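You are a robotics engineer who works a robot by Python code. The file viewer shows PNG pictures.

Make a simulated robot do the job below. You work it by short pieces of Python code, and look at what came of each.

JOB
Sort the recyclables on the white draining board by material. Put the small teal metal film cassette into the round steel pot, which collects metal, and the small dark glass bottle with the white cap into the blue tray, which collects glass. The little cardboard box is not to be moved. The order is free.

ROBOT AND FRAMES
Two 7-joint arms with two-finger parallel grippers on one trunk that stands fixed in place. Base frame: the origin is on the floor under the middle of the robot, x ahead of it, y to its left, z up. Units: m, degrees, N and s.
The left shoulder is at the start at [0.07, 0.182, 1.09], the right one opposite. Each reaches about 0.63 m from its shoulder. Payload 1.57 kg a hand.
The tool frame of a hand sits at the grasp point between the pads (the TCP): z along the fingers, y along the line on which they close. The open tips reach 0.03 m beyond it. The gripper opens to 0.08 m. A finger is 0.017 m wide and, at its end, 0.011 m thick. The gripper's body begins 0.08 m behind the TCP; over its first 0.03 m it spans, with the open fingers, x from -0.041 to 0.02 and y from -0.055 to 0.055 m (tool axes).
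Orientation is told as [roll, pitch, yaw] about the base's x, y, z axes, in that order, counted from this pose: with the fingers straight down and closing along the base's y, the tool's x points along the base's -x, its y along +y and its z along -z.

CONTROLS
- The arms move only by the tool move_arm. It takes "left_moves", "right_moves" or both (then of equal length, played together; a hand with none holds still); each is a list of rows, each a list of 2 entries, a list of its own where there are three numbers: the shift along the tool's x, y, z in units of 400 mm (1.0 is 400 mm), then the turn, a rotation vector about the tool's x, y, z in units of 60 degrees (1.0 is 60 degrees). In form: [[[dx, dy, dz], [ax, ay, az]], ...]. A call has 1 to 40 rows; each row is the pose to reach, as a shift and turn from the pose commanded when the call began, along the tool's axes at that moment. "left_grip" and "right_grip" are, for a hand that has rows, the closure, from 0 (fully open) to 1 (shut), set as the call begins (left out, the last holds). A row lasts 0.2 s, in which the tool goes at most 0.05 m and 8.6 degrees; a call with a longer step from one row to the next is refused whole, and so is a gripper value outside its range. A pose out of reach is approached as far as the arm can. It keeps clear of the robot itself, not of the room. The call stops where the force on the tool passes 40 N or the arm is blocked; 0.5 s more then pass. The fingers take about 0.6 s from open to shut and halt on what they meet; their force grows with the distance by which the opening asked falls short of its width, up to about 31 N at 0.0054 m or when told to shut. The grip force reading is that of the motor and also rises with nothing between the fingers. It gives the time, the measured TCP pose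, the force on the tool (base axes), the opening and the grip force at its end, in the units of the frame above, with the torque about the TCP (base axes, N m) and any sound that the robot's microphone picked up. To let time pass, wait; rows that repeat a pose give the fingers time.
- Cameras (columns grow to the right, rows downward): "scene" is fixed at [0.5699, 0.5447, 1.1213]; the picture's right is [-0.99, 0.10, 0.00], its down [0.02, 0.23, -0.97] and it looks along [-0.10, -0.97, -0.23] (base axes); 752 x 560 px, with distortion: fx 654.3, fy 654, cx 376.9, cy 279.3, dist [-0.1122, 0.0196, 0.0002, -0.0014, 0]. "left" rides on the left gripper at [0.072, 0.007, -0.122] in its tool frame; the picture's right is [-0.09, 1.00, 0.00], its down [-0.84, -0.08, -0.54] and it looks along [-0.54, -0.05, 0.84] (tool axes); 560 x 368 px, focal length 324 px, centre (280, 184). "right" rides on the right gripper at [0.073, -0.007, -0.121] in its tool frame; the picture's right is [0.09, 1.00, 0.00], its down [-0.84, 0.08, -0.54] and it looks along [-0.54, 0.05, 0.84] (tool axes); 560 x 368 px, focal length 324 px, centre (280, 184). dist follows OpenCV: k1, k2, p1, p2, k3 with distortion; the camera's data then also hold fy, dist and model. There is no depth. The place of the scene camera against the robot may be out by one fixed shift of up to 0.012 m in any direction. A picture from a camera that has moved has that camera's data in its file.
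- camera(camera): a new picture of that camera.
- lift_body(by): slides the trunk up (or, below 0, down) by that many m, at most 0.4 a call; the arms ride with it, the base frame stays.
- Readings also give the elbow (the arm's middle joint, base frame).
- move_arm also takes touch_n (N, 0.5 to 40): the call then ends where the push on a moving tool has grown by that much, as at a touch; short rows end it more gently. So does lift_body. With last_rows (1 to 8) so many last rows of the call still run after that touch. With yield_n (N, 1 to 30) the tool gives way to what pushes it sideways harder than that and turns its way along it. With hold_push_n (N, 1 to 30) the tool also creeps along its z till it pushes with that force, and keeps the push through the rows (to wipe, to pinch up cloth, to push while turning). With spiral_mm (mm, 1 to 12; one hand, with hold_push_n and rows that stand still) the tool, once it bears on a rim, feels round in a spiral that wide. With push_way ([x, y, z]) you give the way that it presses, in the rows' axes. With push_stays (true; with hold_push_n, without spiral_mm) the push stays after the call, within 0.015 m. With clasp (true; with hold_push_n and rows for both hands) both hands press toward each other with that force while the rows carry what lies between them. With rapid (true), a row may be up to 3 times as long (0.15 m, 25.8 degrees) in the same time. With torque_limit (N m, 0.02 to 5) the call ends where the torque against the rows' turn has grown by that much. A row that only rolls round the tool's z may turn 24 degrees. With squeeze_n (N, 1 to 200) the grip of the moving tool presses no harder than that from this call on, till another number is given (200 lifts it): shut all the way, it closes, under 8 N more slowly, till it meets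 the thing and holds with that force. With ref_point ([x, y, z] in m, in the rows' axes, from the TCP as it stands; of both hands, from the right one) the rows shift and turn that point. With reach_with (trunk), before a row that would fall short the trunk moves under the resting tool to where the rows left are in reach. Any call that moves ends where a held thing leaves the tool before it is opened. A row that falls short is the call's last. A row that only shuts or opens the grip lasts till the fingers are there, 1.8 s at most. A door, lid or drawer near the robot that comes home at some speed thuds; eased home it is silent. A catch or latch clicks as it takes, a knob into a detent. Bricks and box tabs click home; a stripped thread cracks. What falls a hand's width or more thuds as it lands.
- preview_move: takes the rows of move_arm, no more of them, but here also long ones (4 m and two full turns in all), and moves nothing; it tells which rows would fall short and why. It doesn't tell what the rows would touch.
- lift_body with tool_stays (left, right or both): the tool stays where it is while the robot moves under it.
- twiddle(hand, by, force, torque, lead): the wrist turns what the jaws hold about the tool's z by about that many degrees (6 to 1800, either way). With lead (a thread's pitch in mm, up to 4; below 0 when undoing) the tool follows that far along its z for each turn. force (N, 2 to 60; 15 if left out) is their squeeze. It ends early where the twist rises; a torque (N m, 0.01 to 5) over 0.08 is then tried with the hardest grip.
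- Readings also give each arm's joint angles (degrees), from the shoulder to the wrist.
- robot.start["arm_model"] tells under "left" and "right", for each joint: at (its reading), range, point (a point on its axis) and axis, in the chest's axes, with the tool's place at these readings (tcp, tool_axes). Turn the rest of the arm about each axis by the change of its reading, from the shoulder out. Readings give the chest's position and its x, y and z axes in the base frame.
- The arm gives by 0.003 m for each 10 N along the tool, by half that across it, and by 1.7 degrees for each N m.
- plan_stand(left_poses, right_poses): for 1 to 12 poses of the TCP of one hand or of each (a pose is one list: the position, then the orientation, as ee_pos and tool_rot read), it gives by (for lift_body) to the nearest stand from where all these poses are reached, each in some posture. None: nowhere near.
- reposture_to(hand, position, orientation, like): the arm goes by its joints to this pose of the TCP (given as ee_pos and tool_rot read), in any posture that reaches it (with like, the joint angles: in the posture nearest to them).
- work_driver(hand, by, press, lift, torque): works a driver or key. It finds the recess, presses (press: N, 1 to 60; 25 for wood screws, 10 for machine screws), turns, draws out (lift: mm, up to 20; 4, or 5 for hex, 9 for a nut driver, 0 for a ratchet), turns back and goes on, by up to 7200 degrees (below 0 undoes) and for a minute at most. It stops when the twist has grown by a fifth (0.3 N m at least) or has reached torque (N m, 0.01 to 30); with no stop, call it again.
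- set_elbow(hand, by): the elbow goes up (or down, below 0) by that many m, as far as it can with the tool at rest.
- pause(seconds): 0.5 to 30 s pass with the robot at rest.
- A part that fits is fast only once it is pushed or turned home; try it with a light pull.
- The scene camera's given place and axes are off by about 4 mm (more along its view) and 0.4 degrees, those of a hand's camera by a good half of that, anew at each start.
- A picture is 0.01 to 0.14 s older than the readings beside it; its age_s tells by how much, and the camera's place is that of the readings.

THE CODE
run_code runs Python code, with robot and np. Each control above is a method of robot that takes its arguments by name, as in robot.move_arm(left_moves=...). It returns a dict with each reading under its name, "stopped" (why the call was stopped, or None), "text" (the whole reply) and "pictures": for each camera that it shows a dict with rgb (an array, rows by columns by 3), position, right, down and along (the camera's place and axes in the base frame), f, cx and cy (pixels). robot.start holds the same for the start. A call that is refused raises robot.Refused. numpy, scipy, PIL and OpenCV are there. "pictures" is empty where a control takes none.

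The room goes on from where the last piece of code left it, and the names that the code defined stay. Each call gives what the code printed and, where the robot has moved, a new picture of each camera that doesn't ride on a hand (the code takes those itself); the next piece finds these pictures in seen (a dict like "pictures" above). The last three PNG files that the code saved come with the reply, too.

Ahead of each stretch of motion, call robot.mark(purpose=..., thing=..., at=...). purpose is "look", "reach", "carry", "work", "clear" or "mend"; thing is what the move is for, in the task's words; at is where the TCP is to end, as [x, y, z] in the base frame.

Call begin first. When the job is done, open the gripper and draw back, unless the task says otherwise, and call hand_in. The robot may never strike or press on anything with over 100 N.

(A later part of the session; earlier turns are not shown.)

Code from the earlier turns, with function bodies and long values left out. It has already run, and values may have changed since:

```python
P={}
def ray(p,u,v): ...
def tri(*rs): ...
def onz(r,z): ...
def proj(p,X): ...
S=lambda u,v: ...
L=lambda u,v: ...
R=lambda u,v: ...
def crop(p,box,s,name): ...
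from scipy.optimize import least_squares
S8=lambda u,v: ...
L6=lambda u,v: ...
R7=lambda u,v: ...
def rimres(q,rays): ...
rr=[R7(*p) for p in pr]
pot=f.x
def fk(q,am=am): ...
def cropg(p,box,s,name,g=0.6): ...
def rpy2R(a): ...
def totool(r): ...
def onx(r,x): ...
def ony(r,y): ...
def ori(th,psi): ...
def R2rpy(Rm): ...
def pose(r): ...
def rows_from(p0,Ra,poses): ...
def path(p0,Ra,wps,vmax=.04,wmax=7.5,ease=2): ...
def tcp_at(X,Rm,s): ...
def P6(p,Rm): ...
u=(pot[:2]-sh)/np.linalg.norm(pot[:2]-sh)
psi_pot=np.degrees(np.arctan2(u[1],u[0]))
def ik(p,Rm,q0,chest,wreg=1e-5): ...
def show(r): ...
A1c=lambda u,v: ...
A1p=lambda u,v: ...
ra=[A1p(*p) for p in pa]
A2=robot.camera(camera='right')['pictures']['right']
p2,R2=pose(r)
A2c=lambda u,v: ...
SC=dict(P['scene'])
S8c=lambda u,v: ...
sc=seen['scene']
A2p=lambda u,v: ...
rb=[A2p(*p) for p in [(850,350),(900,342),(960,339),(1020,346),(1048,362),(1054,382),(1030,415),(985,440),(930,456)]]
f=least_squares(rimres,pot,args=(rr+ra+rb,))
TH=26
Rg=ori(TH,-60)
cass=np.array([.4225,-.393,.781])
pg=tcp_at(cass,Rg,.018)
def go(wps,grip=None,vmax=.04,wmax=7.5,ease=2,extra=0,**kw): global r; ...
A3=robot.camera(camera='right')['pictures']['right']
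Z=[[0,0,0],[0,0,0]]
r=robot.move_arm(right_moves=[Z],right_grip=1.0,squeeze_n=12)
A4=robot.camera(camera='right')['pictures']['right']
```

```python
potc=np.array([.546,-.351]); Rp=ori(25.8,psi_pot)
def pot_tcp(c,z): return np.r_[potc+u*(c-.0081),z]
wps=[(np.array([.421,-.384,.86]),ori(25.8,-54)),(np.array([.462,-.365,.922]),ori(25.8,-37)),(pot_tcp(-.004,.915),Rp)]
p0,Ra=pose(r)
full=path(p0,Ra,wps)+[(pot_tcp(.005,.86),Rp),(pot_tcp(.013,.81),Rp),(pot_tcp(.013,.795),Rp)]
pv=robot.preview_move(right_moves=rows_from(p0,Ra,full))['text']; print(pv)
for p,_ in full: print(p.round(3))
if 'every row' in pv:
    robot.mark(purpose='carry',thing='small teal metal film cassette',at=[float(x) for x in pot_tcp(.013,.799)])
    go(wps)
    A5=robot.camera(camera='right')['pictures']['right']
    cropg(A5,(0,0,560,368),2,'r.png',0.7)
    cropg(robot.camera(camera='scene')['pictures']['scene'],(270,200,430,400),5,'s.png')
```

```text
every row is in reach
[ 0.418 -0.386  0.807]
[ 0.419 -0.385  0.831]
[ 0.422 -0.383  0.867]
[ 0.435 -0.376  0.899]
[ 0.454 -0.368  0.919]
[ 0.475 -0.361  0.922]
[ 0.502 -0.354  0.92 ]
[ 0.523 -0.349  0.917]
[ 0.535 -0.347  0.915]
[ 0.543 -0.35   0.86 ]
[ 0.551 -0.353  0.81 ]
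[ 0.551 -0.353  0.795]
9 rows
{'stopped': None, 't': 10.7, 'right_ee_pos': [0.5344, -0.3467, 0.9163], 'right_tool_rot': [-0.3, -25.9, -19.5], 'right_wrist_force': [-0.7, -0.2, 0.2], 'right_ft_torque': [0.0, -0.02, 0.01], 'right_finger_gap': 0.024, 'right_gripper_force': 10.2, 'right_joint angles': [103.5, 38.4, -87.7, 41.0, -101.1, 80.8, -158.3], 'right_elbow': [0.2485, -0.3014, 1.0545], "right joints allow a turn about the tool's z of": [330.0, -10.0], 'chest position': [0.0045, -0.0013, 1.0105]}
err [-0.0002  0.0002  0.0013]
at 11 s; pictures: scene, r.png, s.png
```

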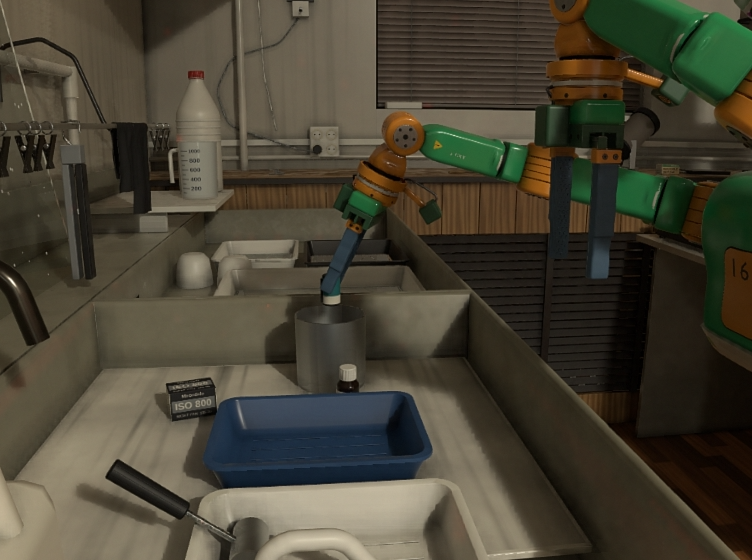

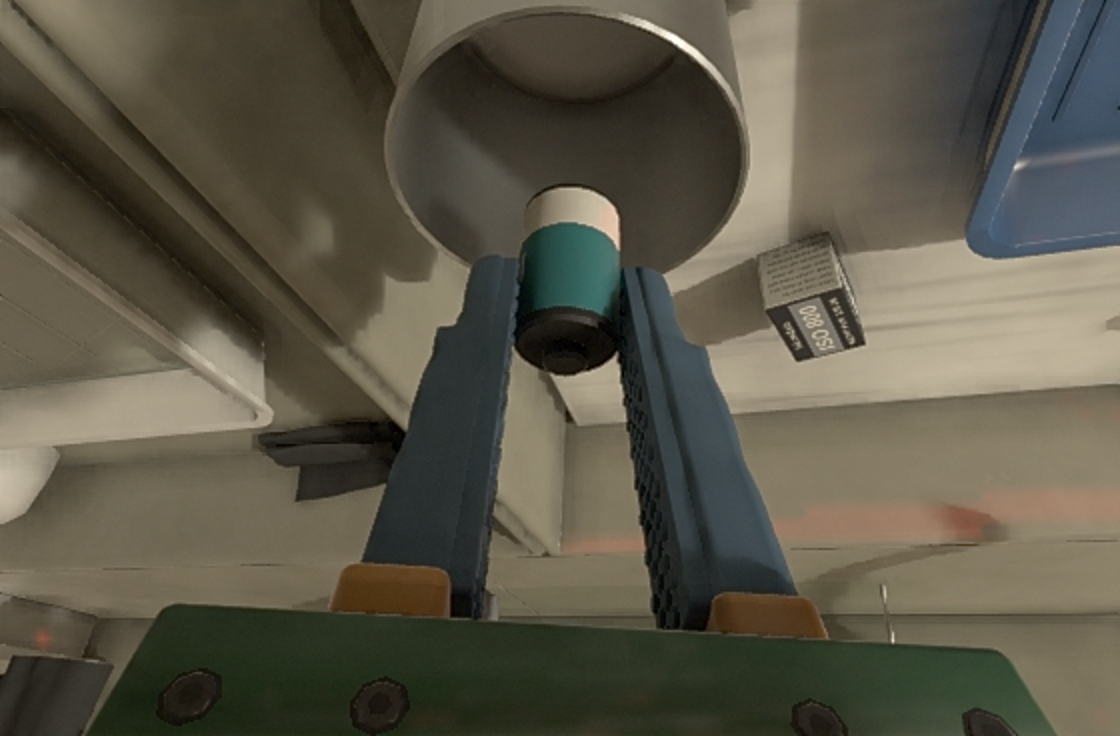

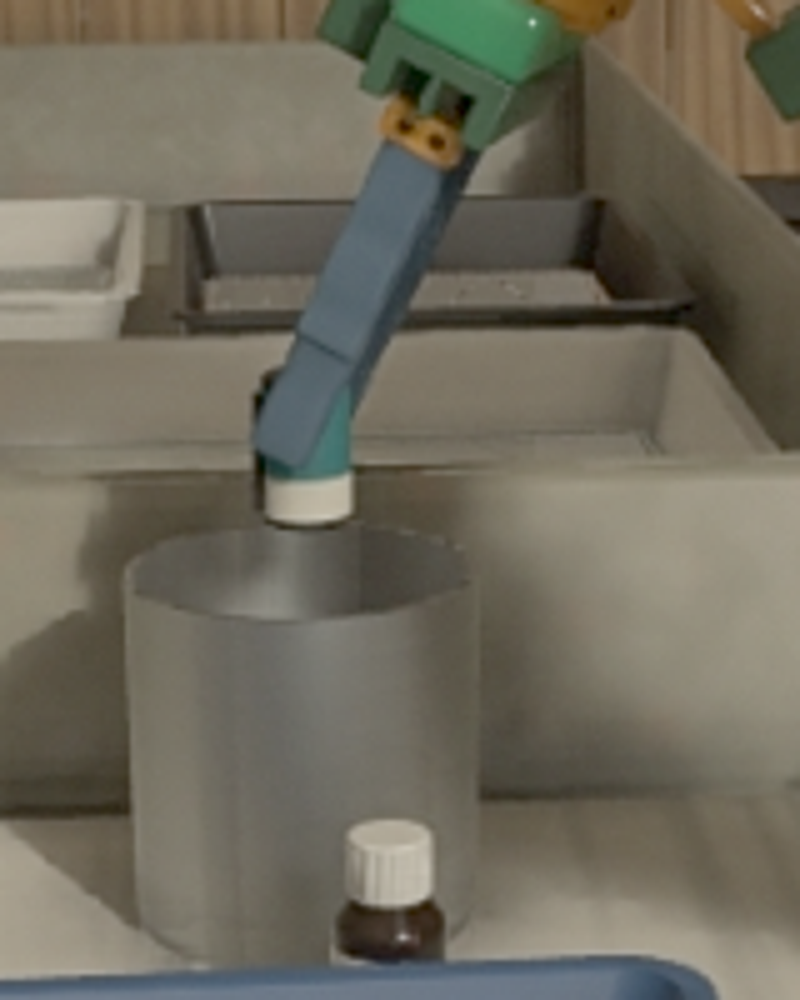

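```python
A5p=lambda u,v:ray(A5,u/2-.5,v/2-.5)
rc=[A5p(*p) for p in [(385,145),(395,95),(430,50),(490,16),(560,5),(630,14),(690,45),(735,100),(749,155),(738,205),(700,252),(670,272),(470,268),(425,236),(395,192)]]
f=least_squares(rimres,pot,args=(rr+ra+rb+rc,)); print('rim',f.x.round(4),np.abs(f.fun).max())
g=least_squares(lambda q:rimres([q[0],q[1],.852,q[2]],rc),[.546,-.35,.05]); print('this view',g.x.round(4),np.abs(g.fun).max())
for z in (.748,.752,.756,.76): print(z,np.round(rimres([*g.x[:2],z,.048],[A5p(*p) for p in [(470,46),(500,78),(570,101),(640,88),(676,55)]]),4))
def clear(p,Rm,gap,cen):
    m=1
    for zt in np.linspace(-.072,.03,52):
        t=.011 if zt>-.008 else .0145
        for x in(-.009,.009):
            for sy in(-1,1):
                X=p+Rm@np.array([x,sy*(gap/2+t),zt])
                if X[2]<.854: m=min(m,.048-np.linalg.norm(X[:2]-cen))
    return round(m,4)
for c in (.01,.013,.016,.019): print(c,clear(pot_tcp(c,.798),Rp,.025,potc),clear(pot_tcp(c,.798),Rp,.033,potc))
```

```text
rim [ 0.5463 -0.3506  0.8523  0.0501] 0.001810192972788012
this view [ 0.5463 -0.3515  0.0504] 0.00040262623207546616
0.748 [0.0018 0.0026 0.0015 0.0021 0.0002]
0.752 [-0.0001  0.0001 -0.0015 -0.0004 -0.0017]
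0.756 [-0.002  -0.0024 -0.0044 -0.0029 -0.0035]
0.76 [-0.0038 -0.0048 -0.0073 -0.0054 -0.0052]
0.01 0.0039 0.0013
0.013 0.0062 0.0035
0.016 0.0084 0.0056
0.019 0.0082 0.0058
at 11 s; pictures: none, as the robot has not moved
```

```python
potc=np.array([.546,-.352]); Rp=ori(26.4,psi_pot)
go([(pot_tcp(.007,.86),Rp),(pot_tcp(.015,.810),Rp)],vmax=.025)
F=np.linalg.norm(r['right_wrist_force'])
if r['stopped'] is None and F<2 and np.linalg.norm(np.array(r['right_ee_pos'])-pot_tcp(.015,.810))<.004:
    go([(pot_tcp(.015,.794),Rp)],vmax=.004,ease=0,touch_n=2)
A6=robot.camera(camera='right')['pictures']['right']
cropg(A6,(0,0,560,368),2,'r.png',0.6)
cropg(robot.camera(camera='scene')['pictures']['scene'],(270,240,430,400),6,'s.png')
```

```text
7 rows
{'stopped': None, 't': 13.2, 'right_ee_pos': [0.5561, -0.3538, 0.811], 'right_tool_rot': [0.0, -26.6, -19.6], 'right_wrist_force': [0.1, -0.7, -0.3], 'right_ft_torque': [0.02, -0.01, -0.02], 'right_finger_gap': 0.024, 'right_gripper_force': 10.2, 'right_joint angles': [87.8, 33.0, -87.1, 28.2, -99.8, 63.4, -163.3], 'right_elbow': [0.2635, -0.2826, 1.0015], "right joints allow a turn about the tool's z of": [330.0, -10.0], 'chest position': [0.0046, -0.0012, 1.0105]}
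err [0.0036 0.0005 0.001 ]
5 rows
{'stopped': "stopped in row 5 (right hand): the force on the tool changed by as much as was asked; the commanded pose now lies on the row's line, as far along as the tool got", 't': 14.7, 'right_ee_pos': [0.5498, -0.3551, 0.7994], 'right_tool_rot': [0.3, -26.2, -19.9], 'right_wrist_force': [0.5, 0.3, 0.1], 'right_ft_torque': [0.02, 0.03, 0.0], 'right_finger_gap': 0.024, 'right_gripper_force': 10.0, 'right_joint angles': [86.2, 35.5, -87.4, 32.6, -100.1, 62.4, -161.1], 'right_elbow': [0.2621, -0.2915, 1.0006], "right joints allow a turn about the tool's z of": [330.0, -10.0], 'chest position': [0.0046, -0.0012, 1.0105]}
err [-0.0027 -0.0008  0.0054]
at 15 s; pictures: scene, r.png, s.png
```

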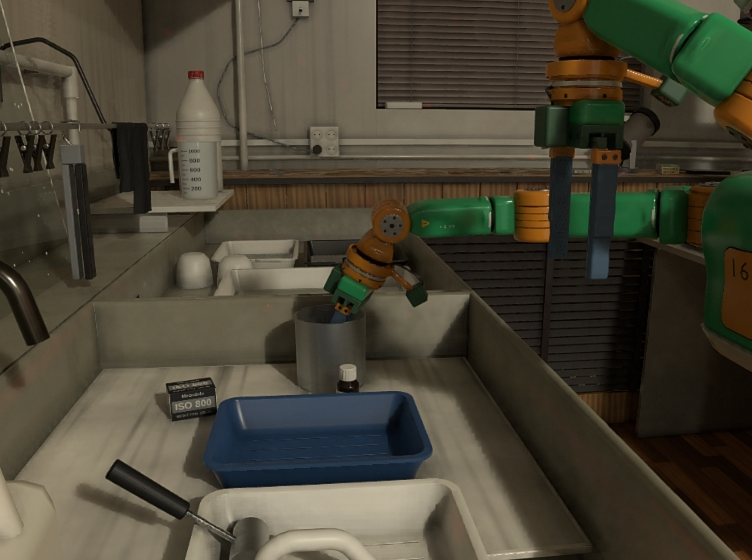

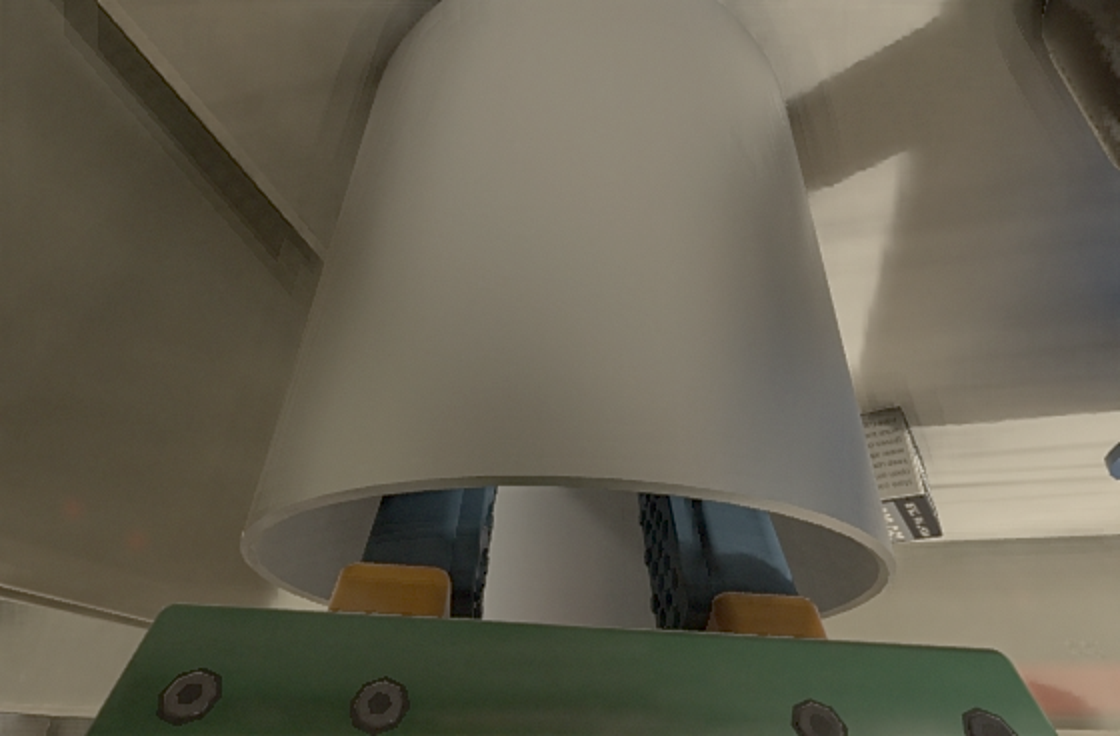

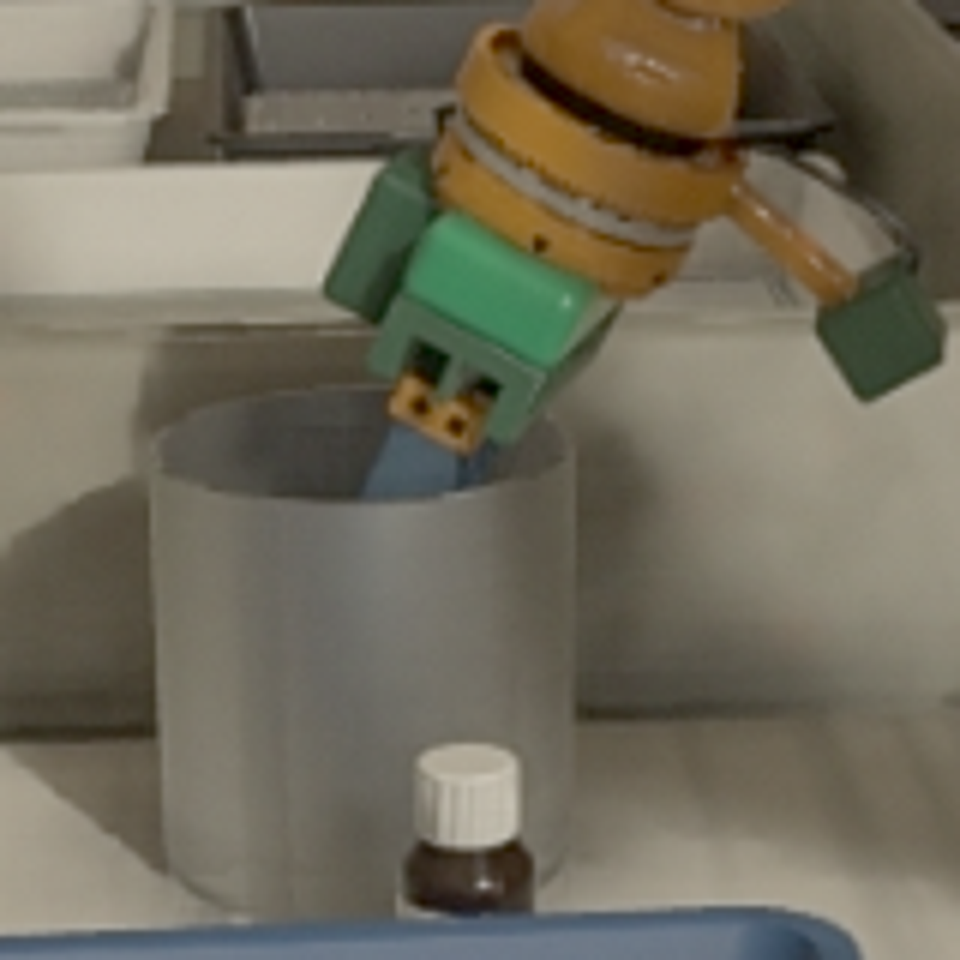

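```python
p0,Ra=pose(r); print(clear(p0,Ra,.031,potc))
out=pot_tcp(-.008,.908)
robot.mark(purpose='clear',thing='small teal metal film cassette',at=[float(x) for x in out])
r=robot.move_arm(right_moves=[Z],right_grip=.61); show(r)
if r['right_finger_gap']>.029:
    p0,Ra=pose(r)
    go([(p0+[0,0,.035],Rp),(out,ori(25,-21))],vmax=.03)
A7=robot.camera(camera='right')['pictures']['right']
cropg(A7,(0,0,560,368),2,'r.png',0.6)
print('cap top',tri(S8c(543,571),R7(770,440)))
for nm,pt in [('cap l',(474,620)),('cap r',(613,620)),('body l',(450,760)),('body r',(632,760)),('cap bottom front',(545,690)),('shoulder',(458,715))]:
    o,d=S8c(*pt); print(nm,(o+d*((-.241+(.011 if 'front' in nm else 0))-o[1])/d[1]).round(4))
```

```text
0.003
{'stopped': None, 't': 15.2, 'right_ee_pos': [0.5515, -0.353, 0.7993], 'right_tool_rot': [0.3, -26.1, -19.9], 'right_wrist_force': [-0.3, 0.5, 0.4], 'right_mean force': [-0.11, -0.1, -0.02], 'right_ft_torque': [0.0, 0.04, -0.01], 'right_finger_gap': 0.0311, 'right_gripper_force': 0.0, 'right_joint angles': [86.3, 34.9, -87.3, 31.7, -99.9, 62.5, -161.5], 'right_elbow': [0.2641, -0.2883, 1.0002], "right joints allow a turn about the tool's z of": [330.0, -10.0], 'chest position': [0.0046, -0.0012, 1.0105]}
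6 rows
{'stopped': None, 't': 17.2, 'right_ee_pos': [0.5277, -0.3493, 0.9092], 'right_tool_rot': [-0.3, -25.1, -20.6], 'right_wrist_force': [0.7, 0.5, 0.8], 'right_ft_torque': [0.03, 0.03, -0.01], 'right_finger_gap': 0.0311, 'right_gripper_force': 0.0, 'right_joint angles': [102.7, 40.1, -87.8, 44.1, -101.5, 81.1, -155.7], 'right_elbow': [0.2468, -0.3055, 1.0497], "right joints allow a turn about the tool's z of": [330.0, -10.0], 'chest position': [0.0045, -0.0012, 1.0105]}
err [-0.0031 -0.0027  0.0012]
cap top (array([ 0.5282, -0.2398,  0.8144]), [0.0005, 0.0005])
cap l [ 0.5389 -0.241   0.8057]
cap r [ 0.5166 -0.241   0.8049]
body l [ 0.5431 -0.241   0.7818]
body r [ 0.5138 -0.241   0.7806]
cap bottom front [ 0.5283 -0.23    0.7977]
shoulder [ 0.5417 -0.241   0.7895]
at 17 s; pictures: scene, r.png
```

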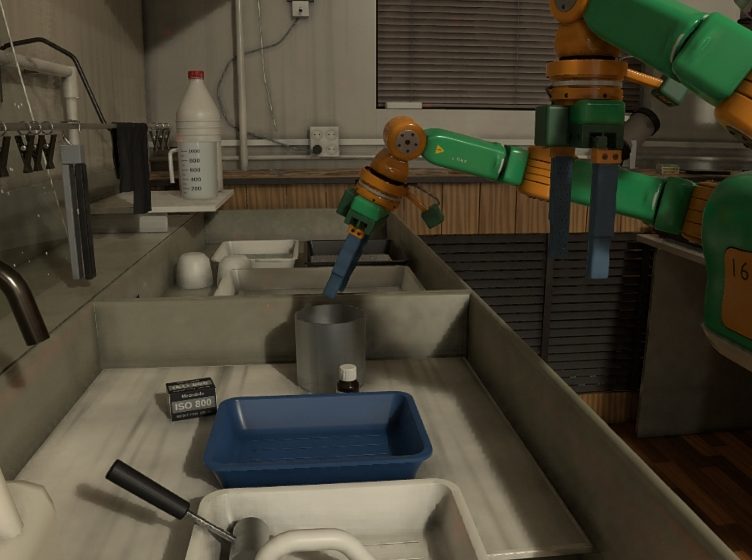

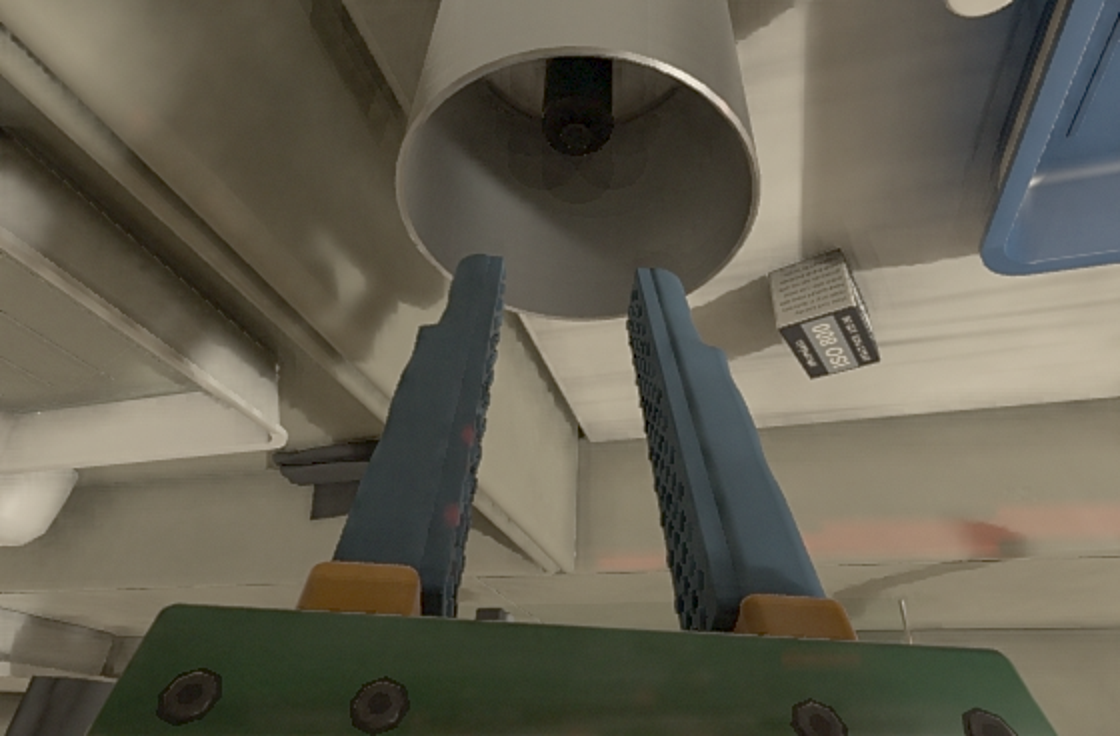

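```python
Rb=ori(24,-12); cap=np.array([.528,-.241,.807]); pb=tcp_at(cap,Rb,.021)
wps=[(np.array([.507,-.285,.906]),ori(24.3,-16)),(pb-Rb[:,2]*.06,Rb)]
p0,Ra=pose(r); Rt=ori(24,-4); ptray=tcp_at([.55,-.118,.81],Rt,.021)
pv=robot.preview_move(right_moves=rows_from(p0,Ra,path(p0,Ra,wps)+[(pb,Rb),(pb+[0,0,.075],Rb),(ptray+[0,0,.07],Rt),(ptray,Rt)]))['text']; print(pv)
if 'every row' in pv:
    robot.mark(purpose='reach',thing='small dark glass bottle with the white cap',at=[float(x) for x in pb])
    go(wps,grip=.5)
    B1=robot.camera(camera='right')['pictures']['right']
    cropg(B1,(0,0,560,368),2,'l.png',0.6)
    cropg(B1,(230,50,350,190),7,'r.png',0.6)
```

```text
every row is in reach
6 rows
{'stopped': None, 't': 19.1, 'right_ee_pos': [0.4981, -0.2319, 0.8811], 'right_tool_rot': [0.3, -24.0, -12.1], 'right_wrist_force': [-0.3, 0.1, 0.5], 'right_ft_torque': [0.0, 0.02, 0.01], 'right_finger_gap': 0.0401, 'right_gripper_force': 0.1, 'right_joint angles': [99.3, 43.7, -88.1, 81.0, -102.8, 83.2, -130.6], 'right_elbow': [0.2442, -0.3152, 1.0409], "right joints allow a turn about the tool's z of": [310.0, -40.0], 'chest position': [0.0044, -0.0011, 1.0105]}
err [0.0023 0.0023 0.0001]
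at 19 s; pictures: scene, l.png, r.png
```

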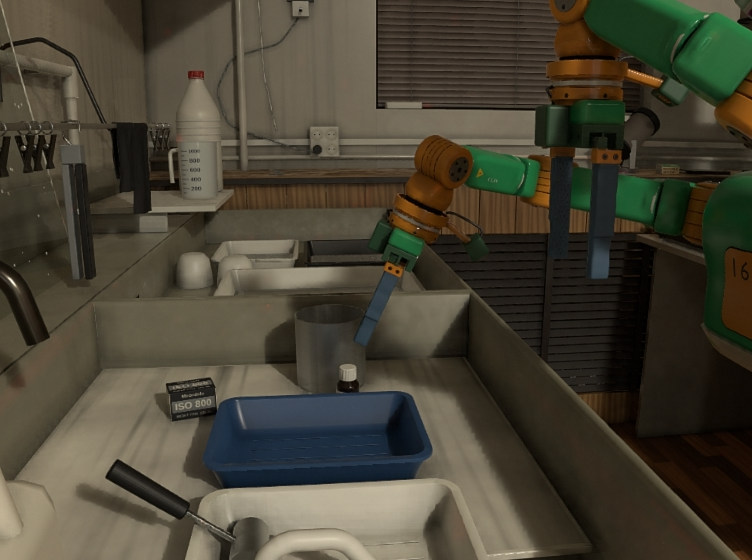

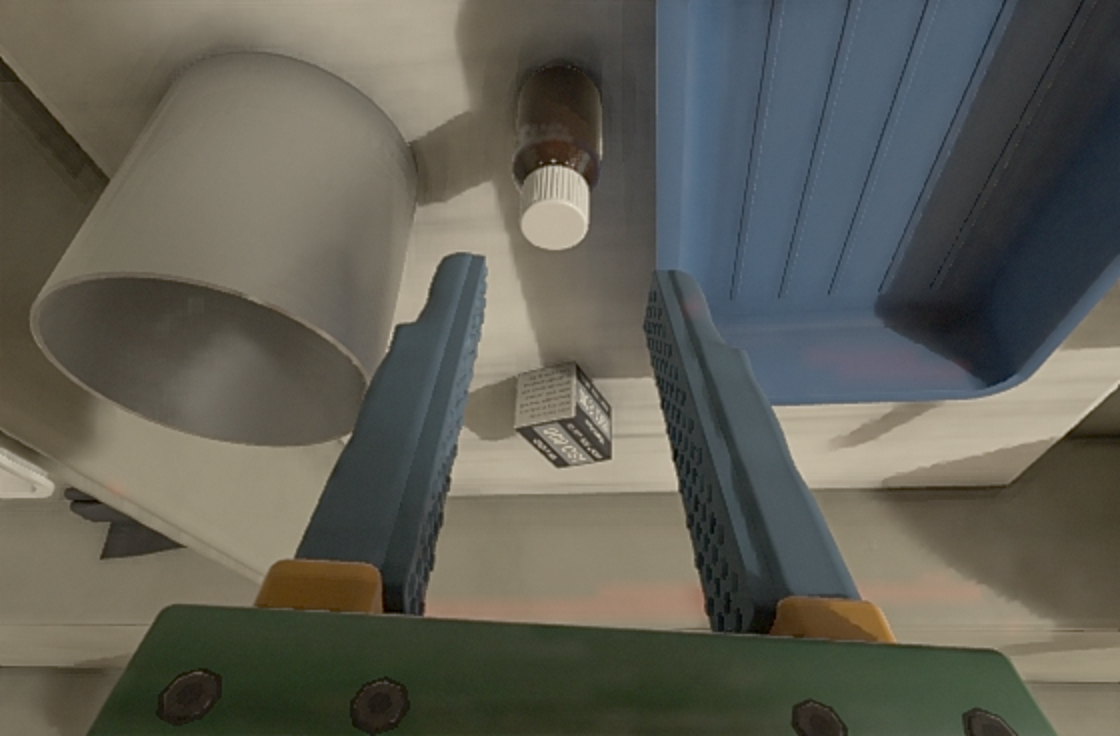

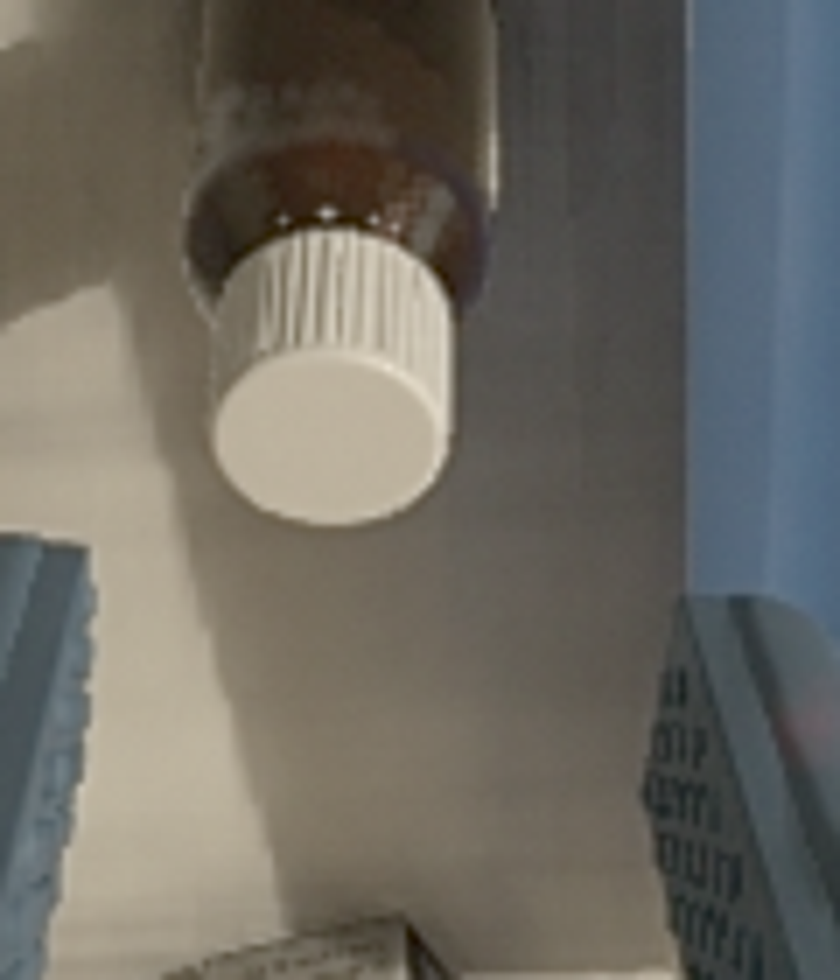

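```python
B1c=lambda u,v:ray(B1,230+u/7-.5,50+v/7-.5)
B1p=lambda u,v:ray(B1,u/2-.5,v/2-.5)
print('cap',tri(B1c(331,440),S8c(543,571)),tri(B1c(331,440),S8c(543,571),R7(770,440)))
print([onz(B1c(331,440),z) for z in (.812,.814,.816)])
print('tray edge',onz(B1p(657,20),.795),onz(B1p(657,260),.795))
for a,b in [((773,2),(732,297)),((850,2),(781,296)),((927,2),(830,293)),((1004,2),(881,290)),((1082,2),(933,287))]:
    print('rib',onz(B1p(*a),.752),onz(B1p(*b),.752))
print('bottle base',onz(B1p(560,62),.748))
cropg(B1,(320,0,560,210),4,'r.png',0.6)
```

```text
cap (array([ 0.5278, -0.2383,  0.8145]), [0.0002, 0.0002]) (array([ 0.5281, -0.2391,  0.8144]), [0.0009, 0.0002, 0.001])
[array([ 0.5299, -0.2387,  0.812 ]), array([ 0.528 , -0.2383,  0.814 ]), array([ 0.5261, -0.238 ,  0.816 ])]
tray edge [ 0.4772 -0.2057  0.795 ] [ 0.567  -0.2058  0.795 ]
rib [ 0.4989 -0.1676  0.752 ] [ 0.644  -0.1667  0.752 ]
rib [ 0.5015 -0.1439  0.752 ] [ 0.6452 -0.1428  0.752 ]
rib [ 0.504  -0.1203  0.752 ] [ 0.6449 -0.1196  0.752 ]
rib [ 0.5065 -0.097   0.752 ] [ 0.6446 -0.0958  0.752 ]
rib [ 0.509  -0.0735  0.752 ] [ 0.6444 -0.072   0.752 ]
bottle base [ 0.5142 -0.2371  0.748 ]
at 19 s; pictures: r.png
```

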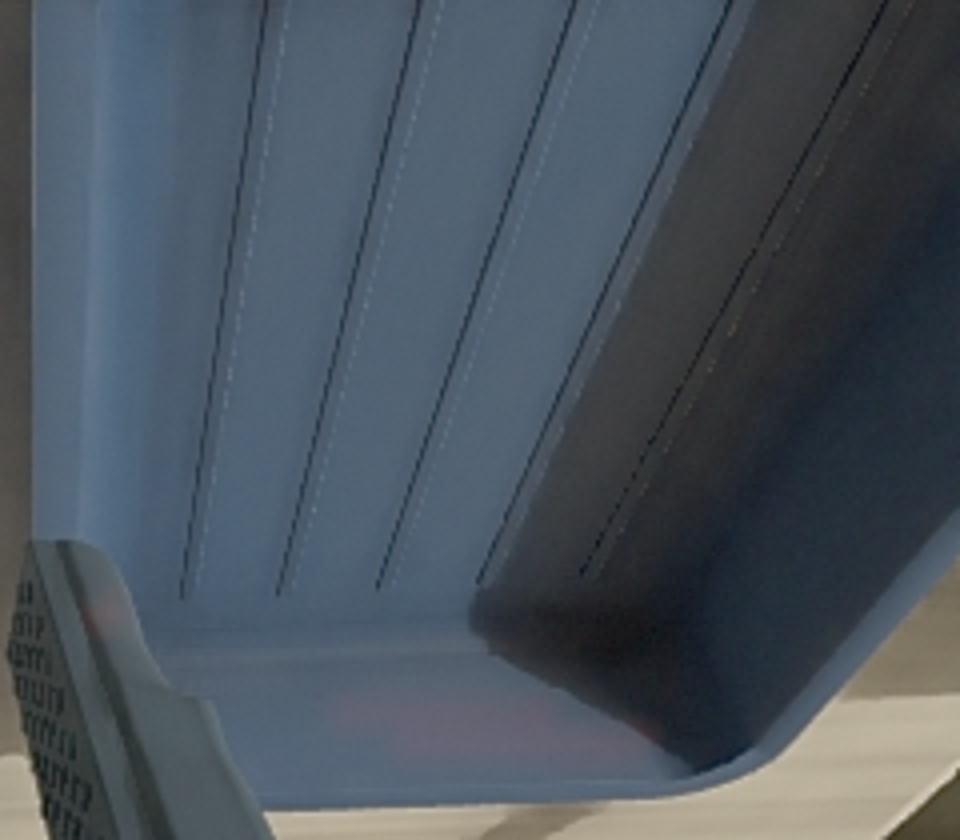

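```python
cap=np.array([.528,-.2403,.8075]); pb=tcp_at(cap,Rb,.021)
corr=np.array([.0007,.0012,.0007])
robot.mark(purpose='reach',thing='small dark glass bottle with the white cap',at=[float(x) for x in pb])
go([(pb+corr-Rb[:,2]*.03,Rb),(pb+corr,Rb)],grip=.56,vmax=.02)
print(pb)
B2=robot.camera(camera='right')['pictures']['right']
cropg(B2,(0,0,560,368),2,'r.png',0.6)
cropg(robot.camera(camera='scene')['pictures']['scene'],(300,310,400,410),9,'s.png')
```

```text
5 rows
{'stopped': None, 't': 20.8, 'right_ee_pos': [0.5203, -0.2389, 0.8279], 'right_tool_rot': [-0.1, -24.1, -11.9], 'right_wrist_force': [0.3, 0.1, -0.3], 'right_ft_torque': [0.0, 0.0, -0.03], 'right_finger_gap': 0.0349, 'right_gripper_force': 0.1, 'right_joint angles': [91.7, 40.3, -90.2, 71.8, -106.2, 73.9, -134.3], 'right_elbow': [0.2514, -0.3069, 1.0159], "right joints allow a turn about the tool's z of": [330.0, -40.0], 'chest position': [0.0045, -0.0009, 1.0105]}
err [-0.     -0.0016  0.0005]
[ 0.51964518 -0.23852413  0.82668445]
at 21 s; pictures: scene, r.png, s.png
```

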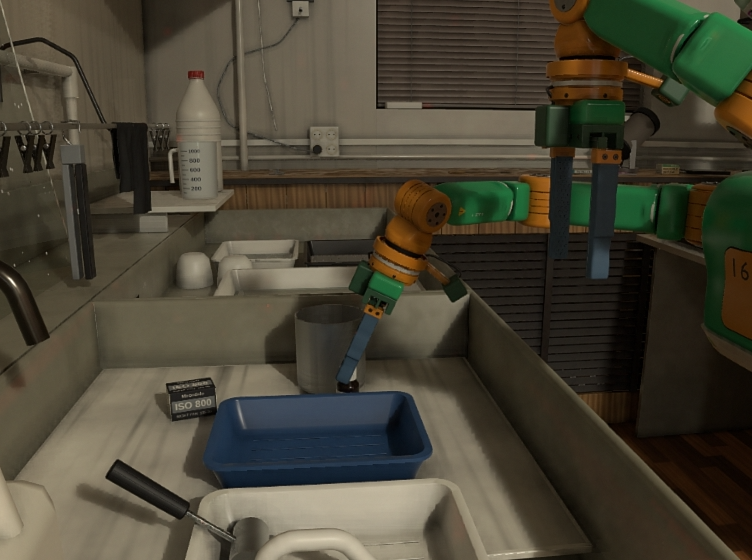

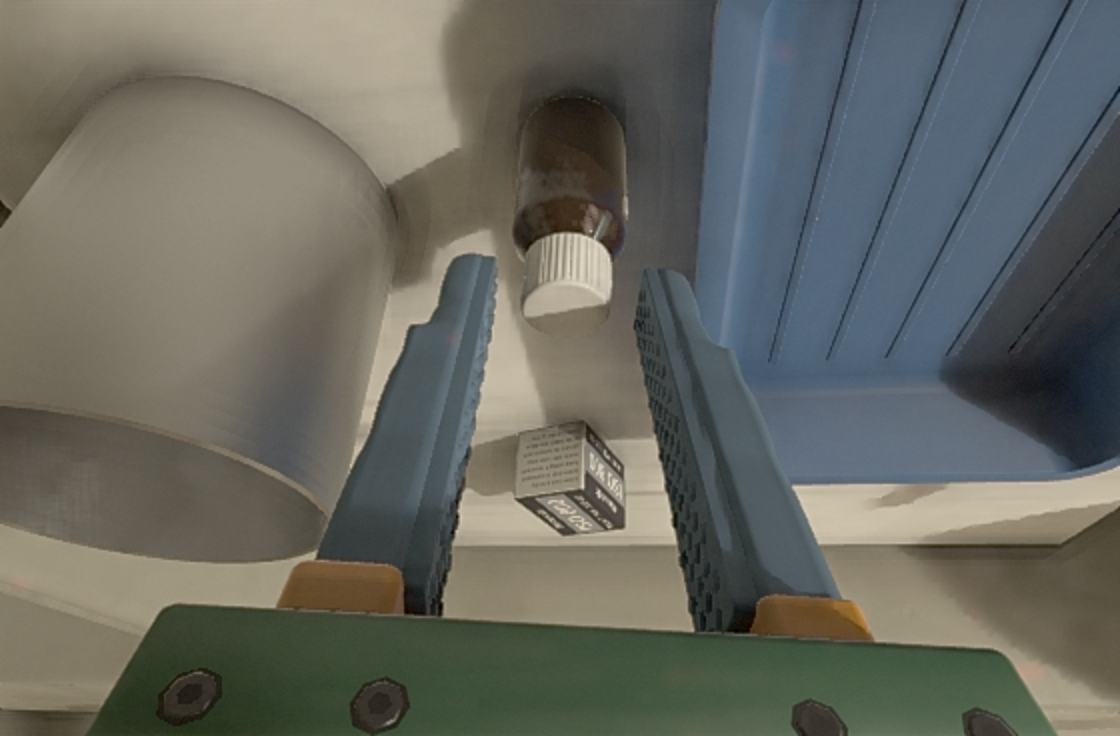

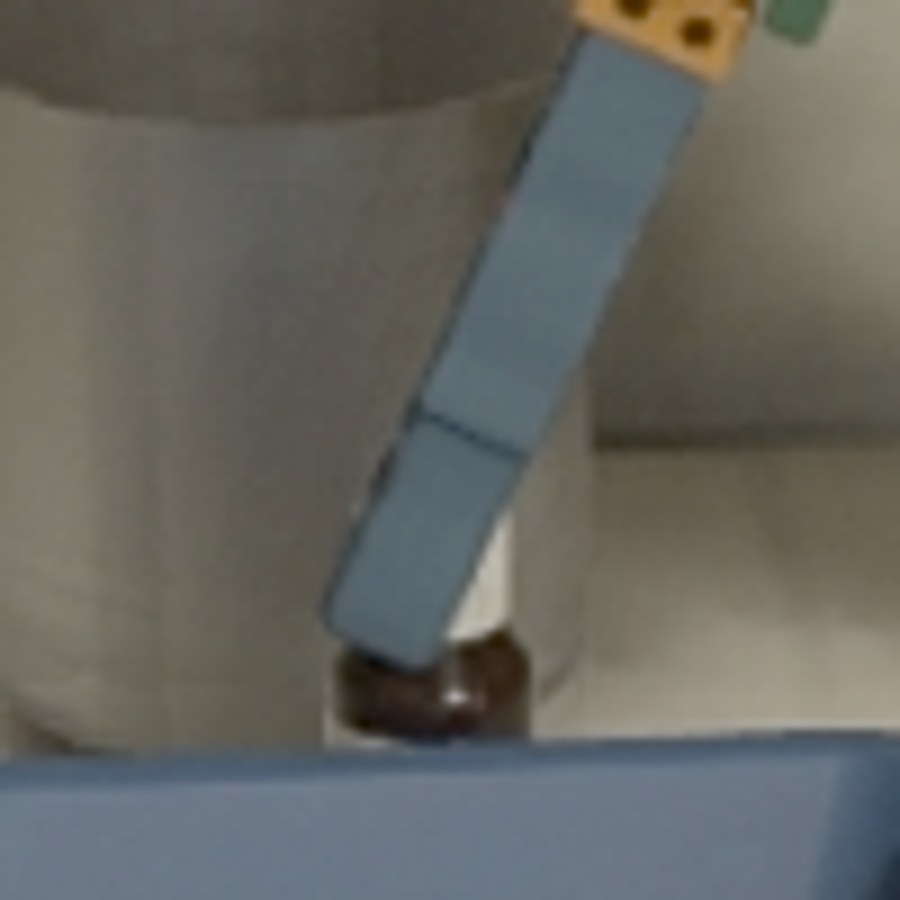

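```python
r=robot.move_arm(right_moves=[Z],right_grip=1.0,squeeze_n=16); show(r)
pB,RB=pose(r)
B3=robot.camera(camera='right')['pictures']['right']
cropg(B3,(0,0,560,368),2,'r.png',0.6)
B2p=lambda u,v:ray(B2,u/2-.5,v/2-.5)
for a,b in [((862,2),(769,362)),((967,2),(828,358)),((1073,2),(887,357))]:
    print('rib',onz(B2p(*a),.752),onz(B2p(*b),.752))
```

```text
{'stopped': None, 't': 21.8, 'right_ee_pos': [0.5201, -0.2394, 0.8278], 'right_tool_rot': [-0.5, -23.9, -11.7], 'right_wrist_force': [0.2, -0.3, 0.6], 'right_mean force': [0.17, -0.06, 0.06], 'right_ft_torque': [0.01, -0.04, 0.02], 'right_finger_gap': 0.0206, 'right_gripper_force': 13.8, 'right_joint angles': [91.8, 40.1, -90.4, 71.8, -106.4, 74.2, -134.2], 'right_elbow': [0.2514, -0.3069, 1.0159], "right joints allow a turn about the tool's z of": [330.0, -40.0], 'chest position': [0.0029, -0.0005, 1.0113]}
rib [ 0.4934 -0.1674  0.752 ] [ 0.6446 -0.1675  0.752 ]
rib [ 0.4958 -0.1435  0.752 ] [ 0.6431 -0.1437  0.752 ]
rib [ 0.4983 -0.1197  0.752 ] [ 0.644  -0.1199  0.752 ]
at 22 s; pictures: scene, r.png
```

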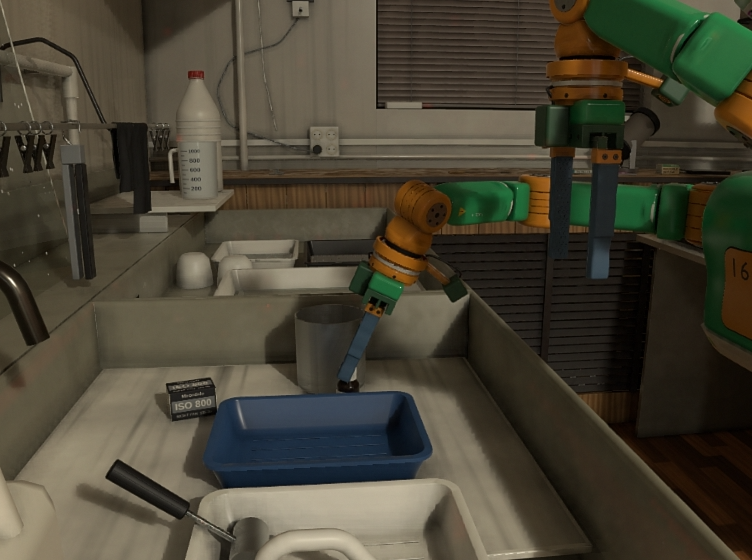

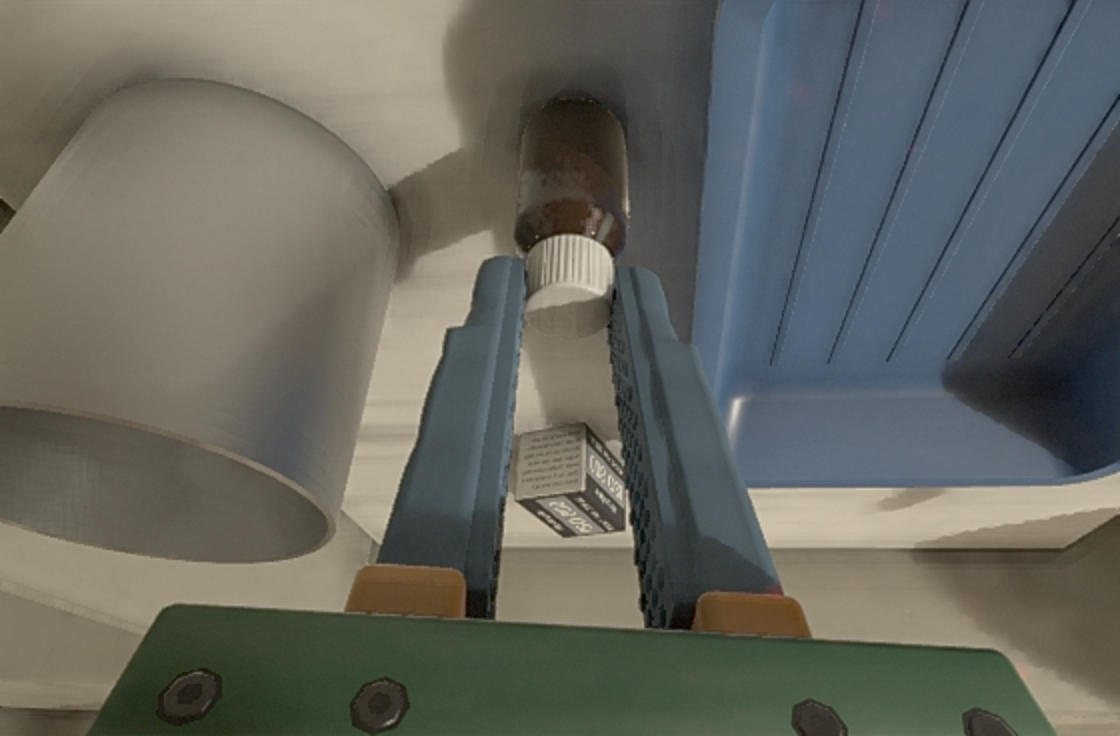

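```python
pt=np.array([.537,-.1307,.831])
wps=[(np.array([.5205,-.238,.885]),RB),(np.array([.527,-.19,.906]),RB),(np.array([.536,-.136,.885]),RB),(pt+[0,0,.011],RB)]
p0,Ra=pose(r); full=path(p0,Ra,wps,vmax=.032)
for p,_ in full: print(p.round(3))
pv=robot.preview_move(right_moves=rows_from(p0,Ra,full))['text']; print(pv)
if 'every row' in pv:
    robot.mark(purpose='carry',thing='small dark glass bottle with the white cap',at=[float(x) for x in pt])
    go(wps,vmax=.032)
    if r['stopped'] is None and r['right_finger_gap']>.018:
        p0,Ra=pose(r)
        go([(np.r_[p0[:2],.825],Ra)],vmax=.004,ease=0,touch_n=2)
    B4=robot.camera(camera='right')['pictures']['right']
    cropg(B4,(0,0,560,368),2,'r.png',0.6)
    cropg(robot.camera(camera='scene')['pictures']['scene'],(270,340,440,490),6,'s.png')
```

```text
[ 0.52  -0.239  0.838]
[ 0.52  -0.239  0.859]
[ 0.521 -0.236  0.889]
[ 0.524 -0.209  0.903]
[ 0.529 -0.179  0.905]
[ 0.534 -0.15   0.896]
[ 0.537 -0.133  0.873]
[ 0.537 -0.131  0.852]
[ 0.537 -0.131  0.842]
every row is in reach
9 rows
{'stopped': 'stopped in row 9 (right hand): the held thing left the tool; the commanded pose is now the measured one', 't': 24.3, 'right_ee_pos': [0.5397, -0.1274, 0.8451], 'right_tool_rot': [-0.3, -24.2, -12.2], 'right_wrist_force': [-0.2, 0.5, 0.3], 'right_ft_torque': [-0.01, 0.01, 0.01], 'right_finger_gap': 0.0, 'right_gripper_force': 4.6, 'right_joint angles': [94.4, 16.4, -90.5, 57.2, -106.7, 78.7, -125.4], 'right_elbow': [0.2868, -0.219, 1.0271], "right joints allow a turn about the tool's z of": [320.0, -40.0], 'chest position': [0.0041, -0.0003, 1.0107]}
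err [0.0027 0.0033 0.0031]
at 24 s; pictures: scene, r.png, s.png
```

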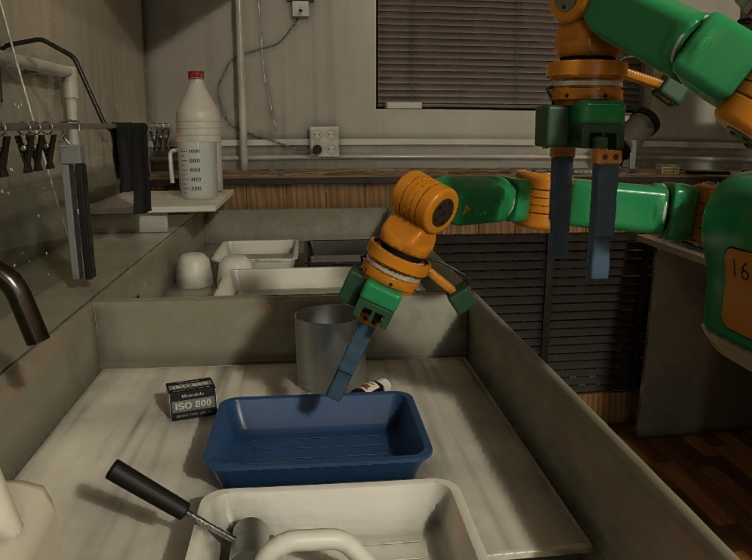

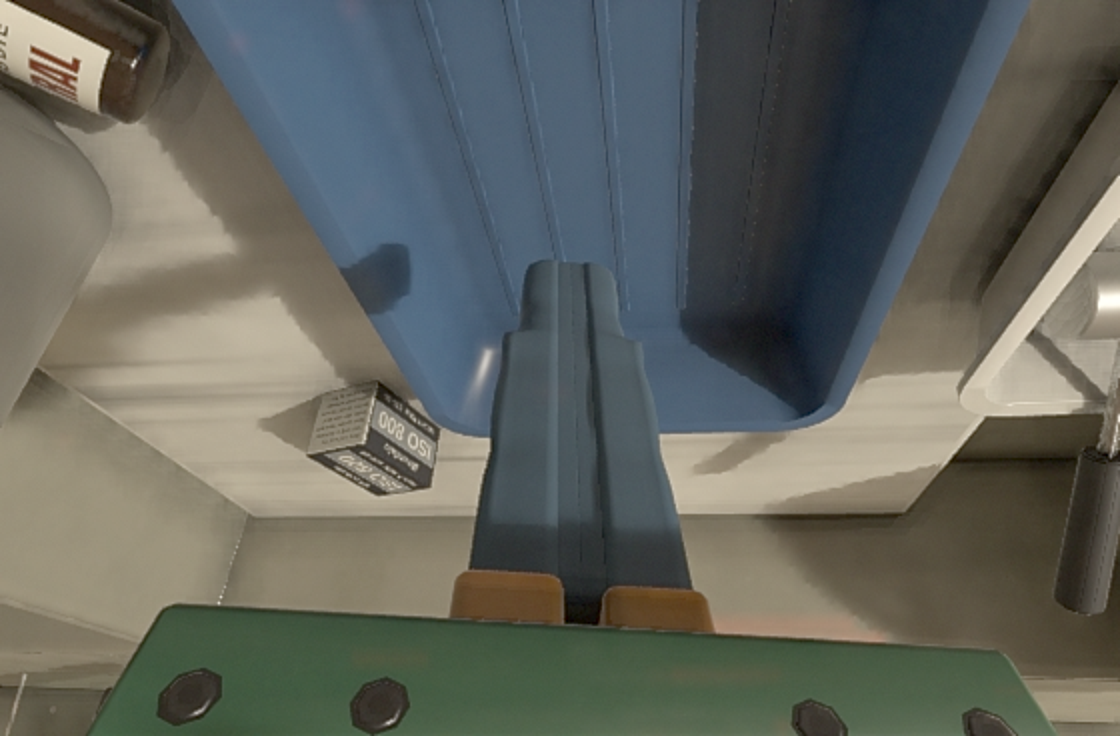

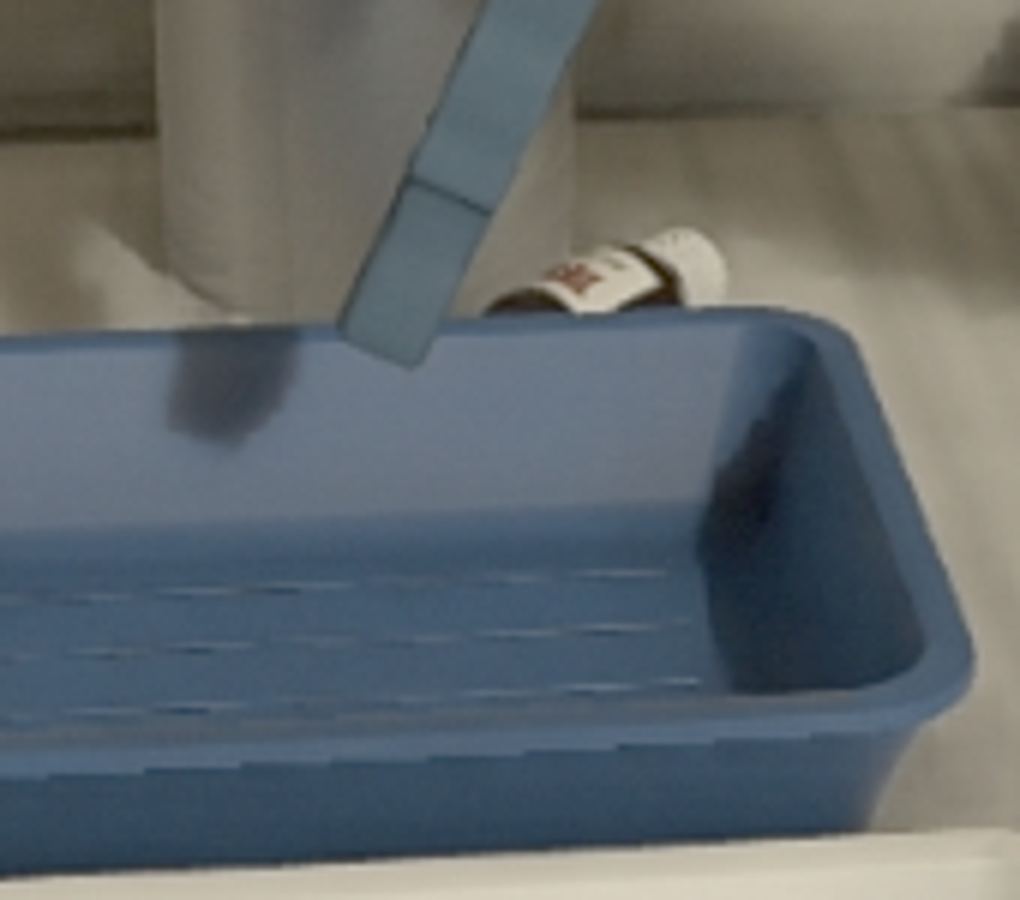

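```python
print(r['text'])
C1=robot.camera(camera='right')['pictures']['right']
CL=robot.camera(camera='left')['pictures']['left']
CS=robot.camera(camera='scene')['pictures']['scene']
cropg(C1,(0,0,160,130),7,'r.png',0.6)
cropg(CL,(0,0,560,368),2,'l.png',0.6)
cropg(CS,(280,295,440,405),8,'s.png',0.6)
```

```text
t: 24.3
left_ee_pos: [0.3278, -0.0116, 1.0166]
left_tool_rot: [0.1, 0.2, 0.0]
left_wrist_force: [0.7, 0.2, 0.4]
left_ft_torque: [-0.02, -0.01, -0.03]
left_finger_gap: 0.0798
left_gripper_force: 0.0
left_joint angles: [122.8, -2.3, -76.3, 59.6, -65.5, 115.3, -108.6]
left_elbow: [0.2483, 0.1506, 1.132]
right_ee_pos: [0.5397, -0.1274, 0.8451]
right_tool_rot: [-0.3, -24.2, -12.2]
right_wrist_force: [-0.2, 0.5, 0.3]
right_ft_torque: [-0.01, 0.01, 0.01]
right_finger_gap: 0.0
right_gripper_force: 4.6
right_joint angles: [94.4, 16.4, -90.5, 57.2, -106.7, 78.7, -125.4]
right_elbow: [0.2868, -0.219, 1.0271]
right joints allow a turn about the tool's z of: [320.0, -40.0]
trunk travel left (down, up): [-0.648, 0.292]
chest position: [0.0041, -0.0003, 1.0107]
chest axes: [[1.0, 0.0, -0.0033], [0.0, 1.0, 0.0006], [0.0033, -0.0006, 1.0]]
stopped in row 9 (right hand): the held thing left the tool; the commanded pose is now the measured one
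at 24 s; pictures: r.png, l.png, s.png
```

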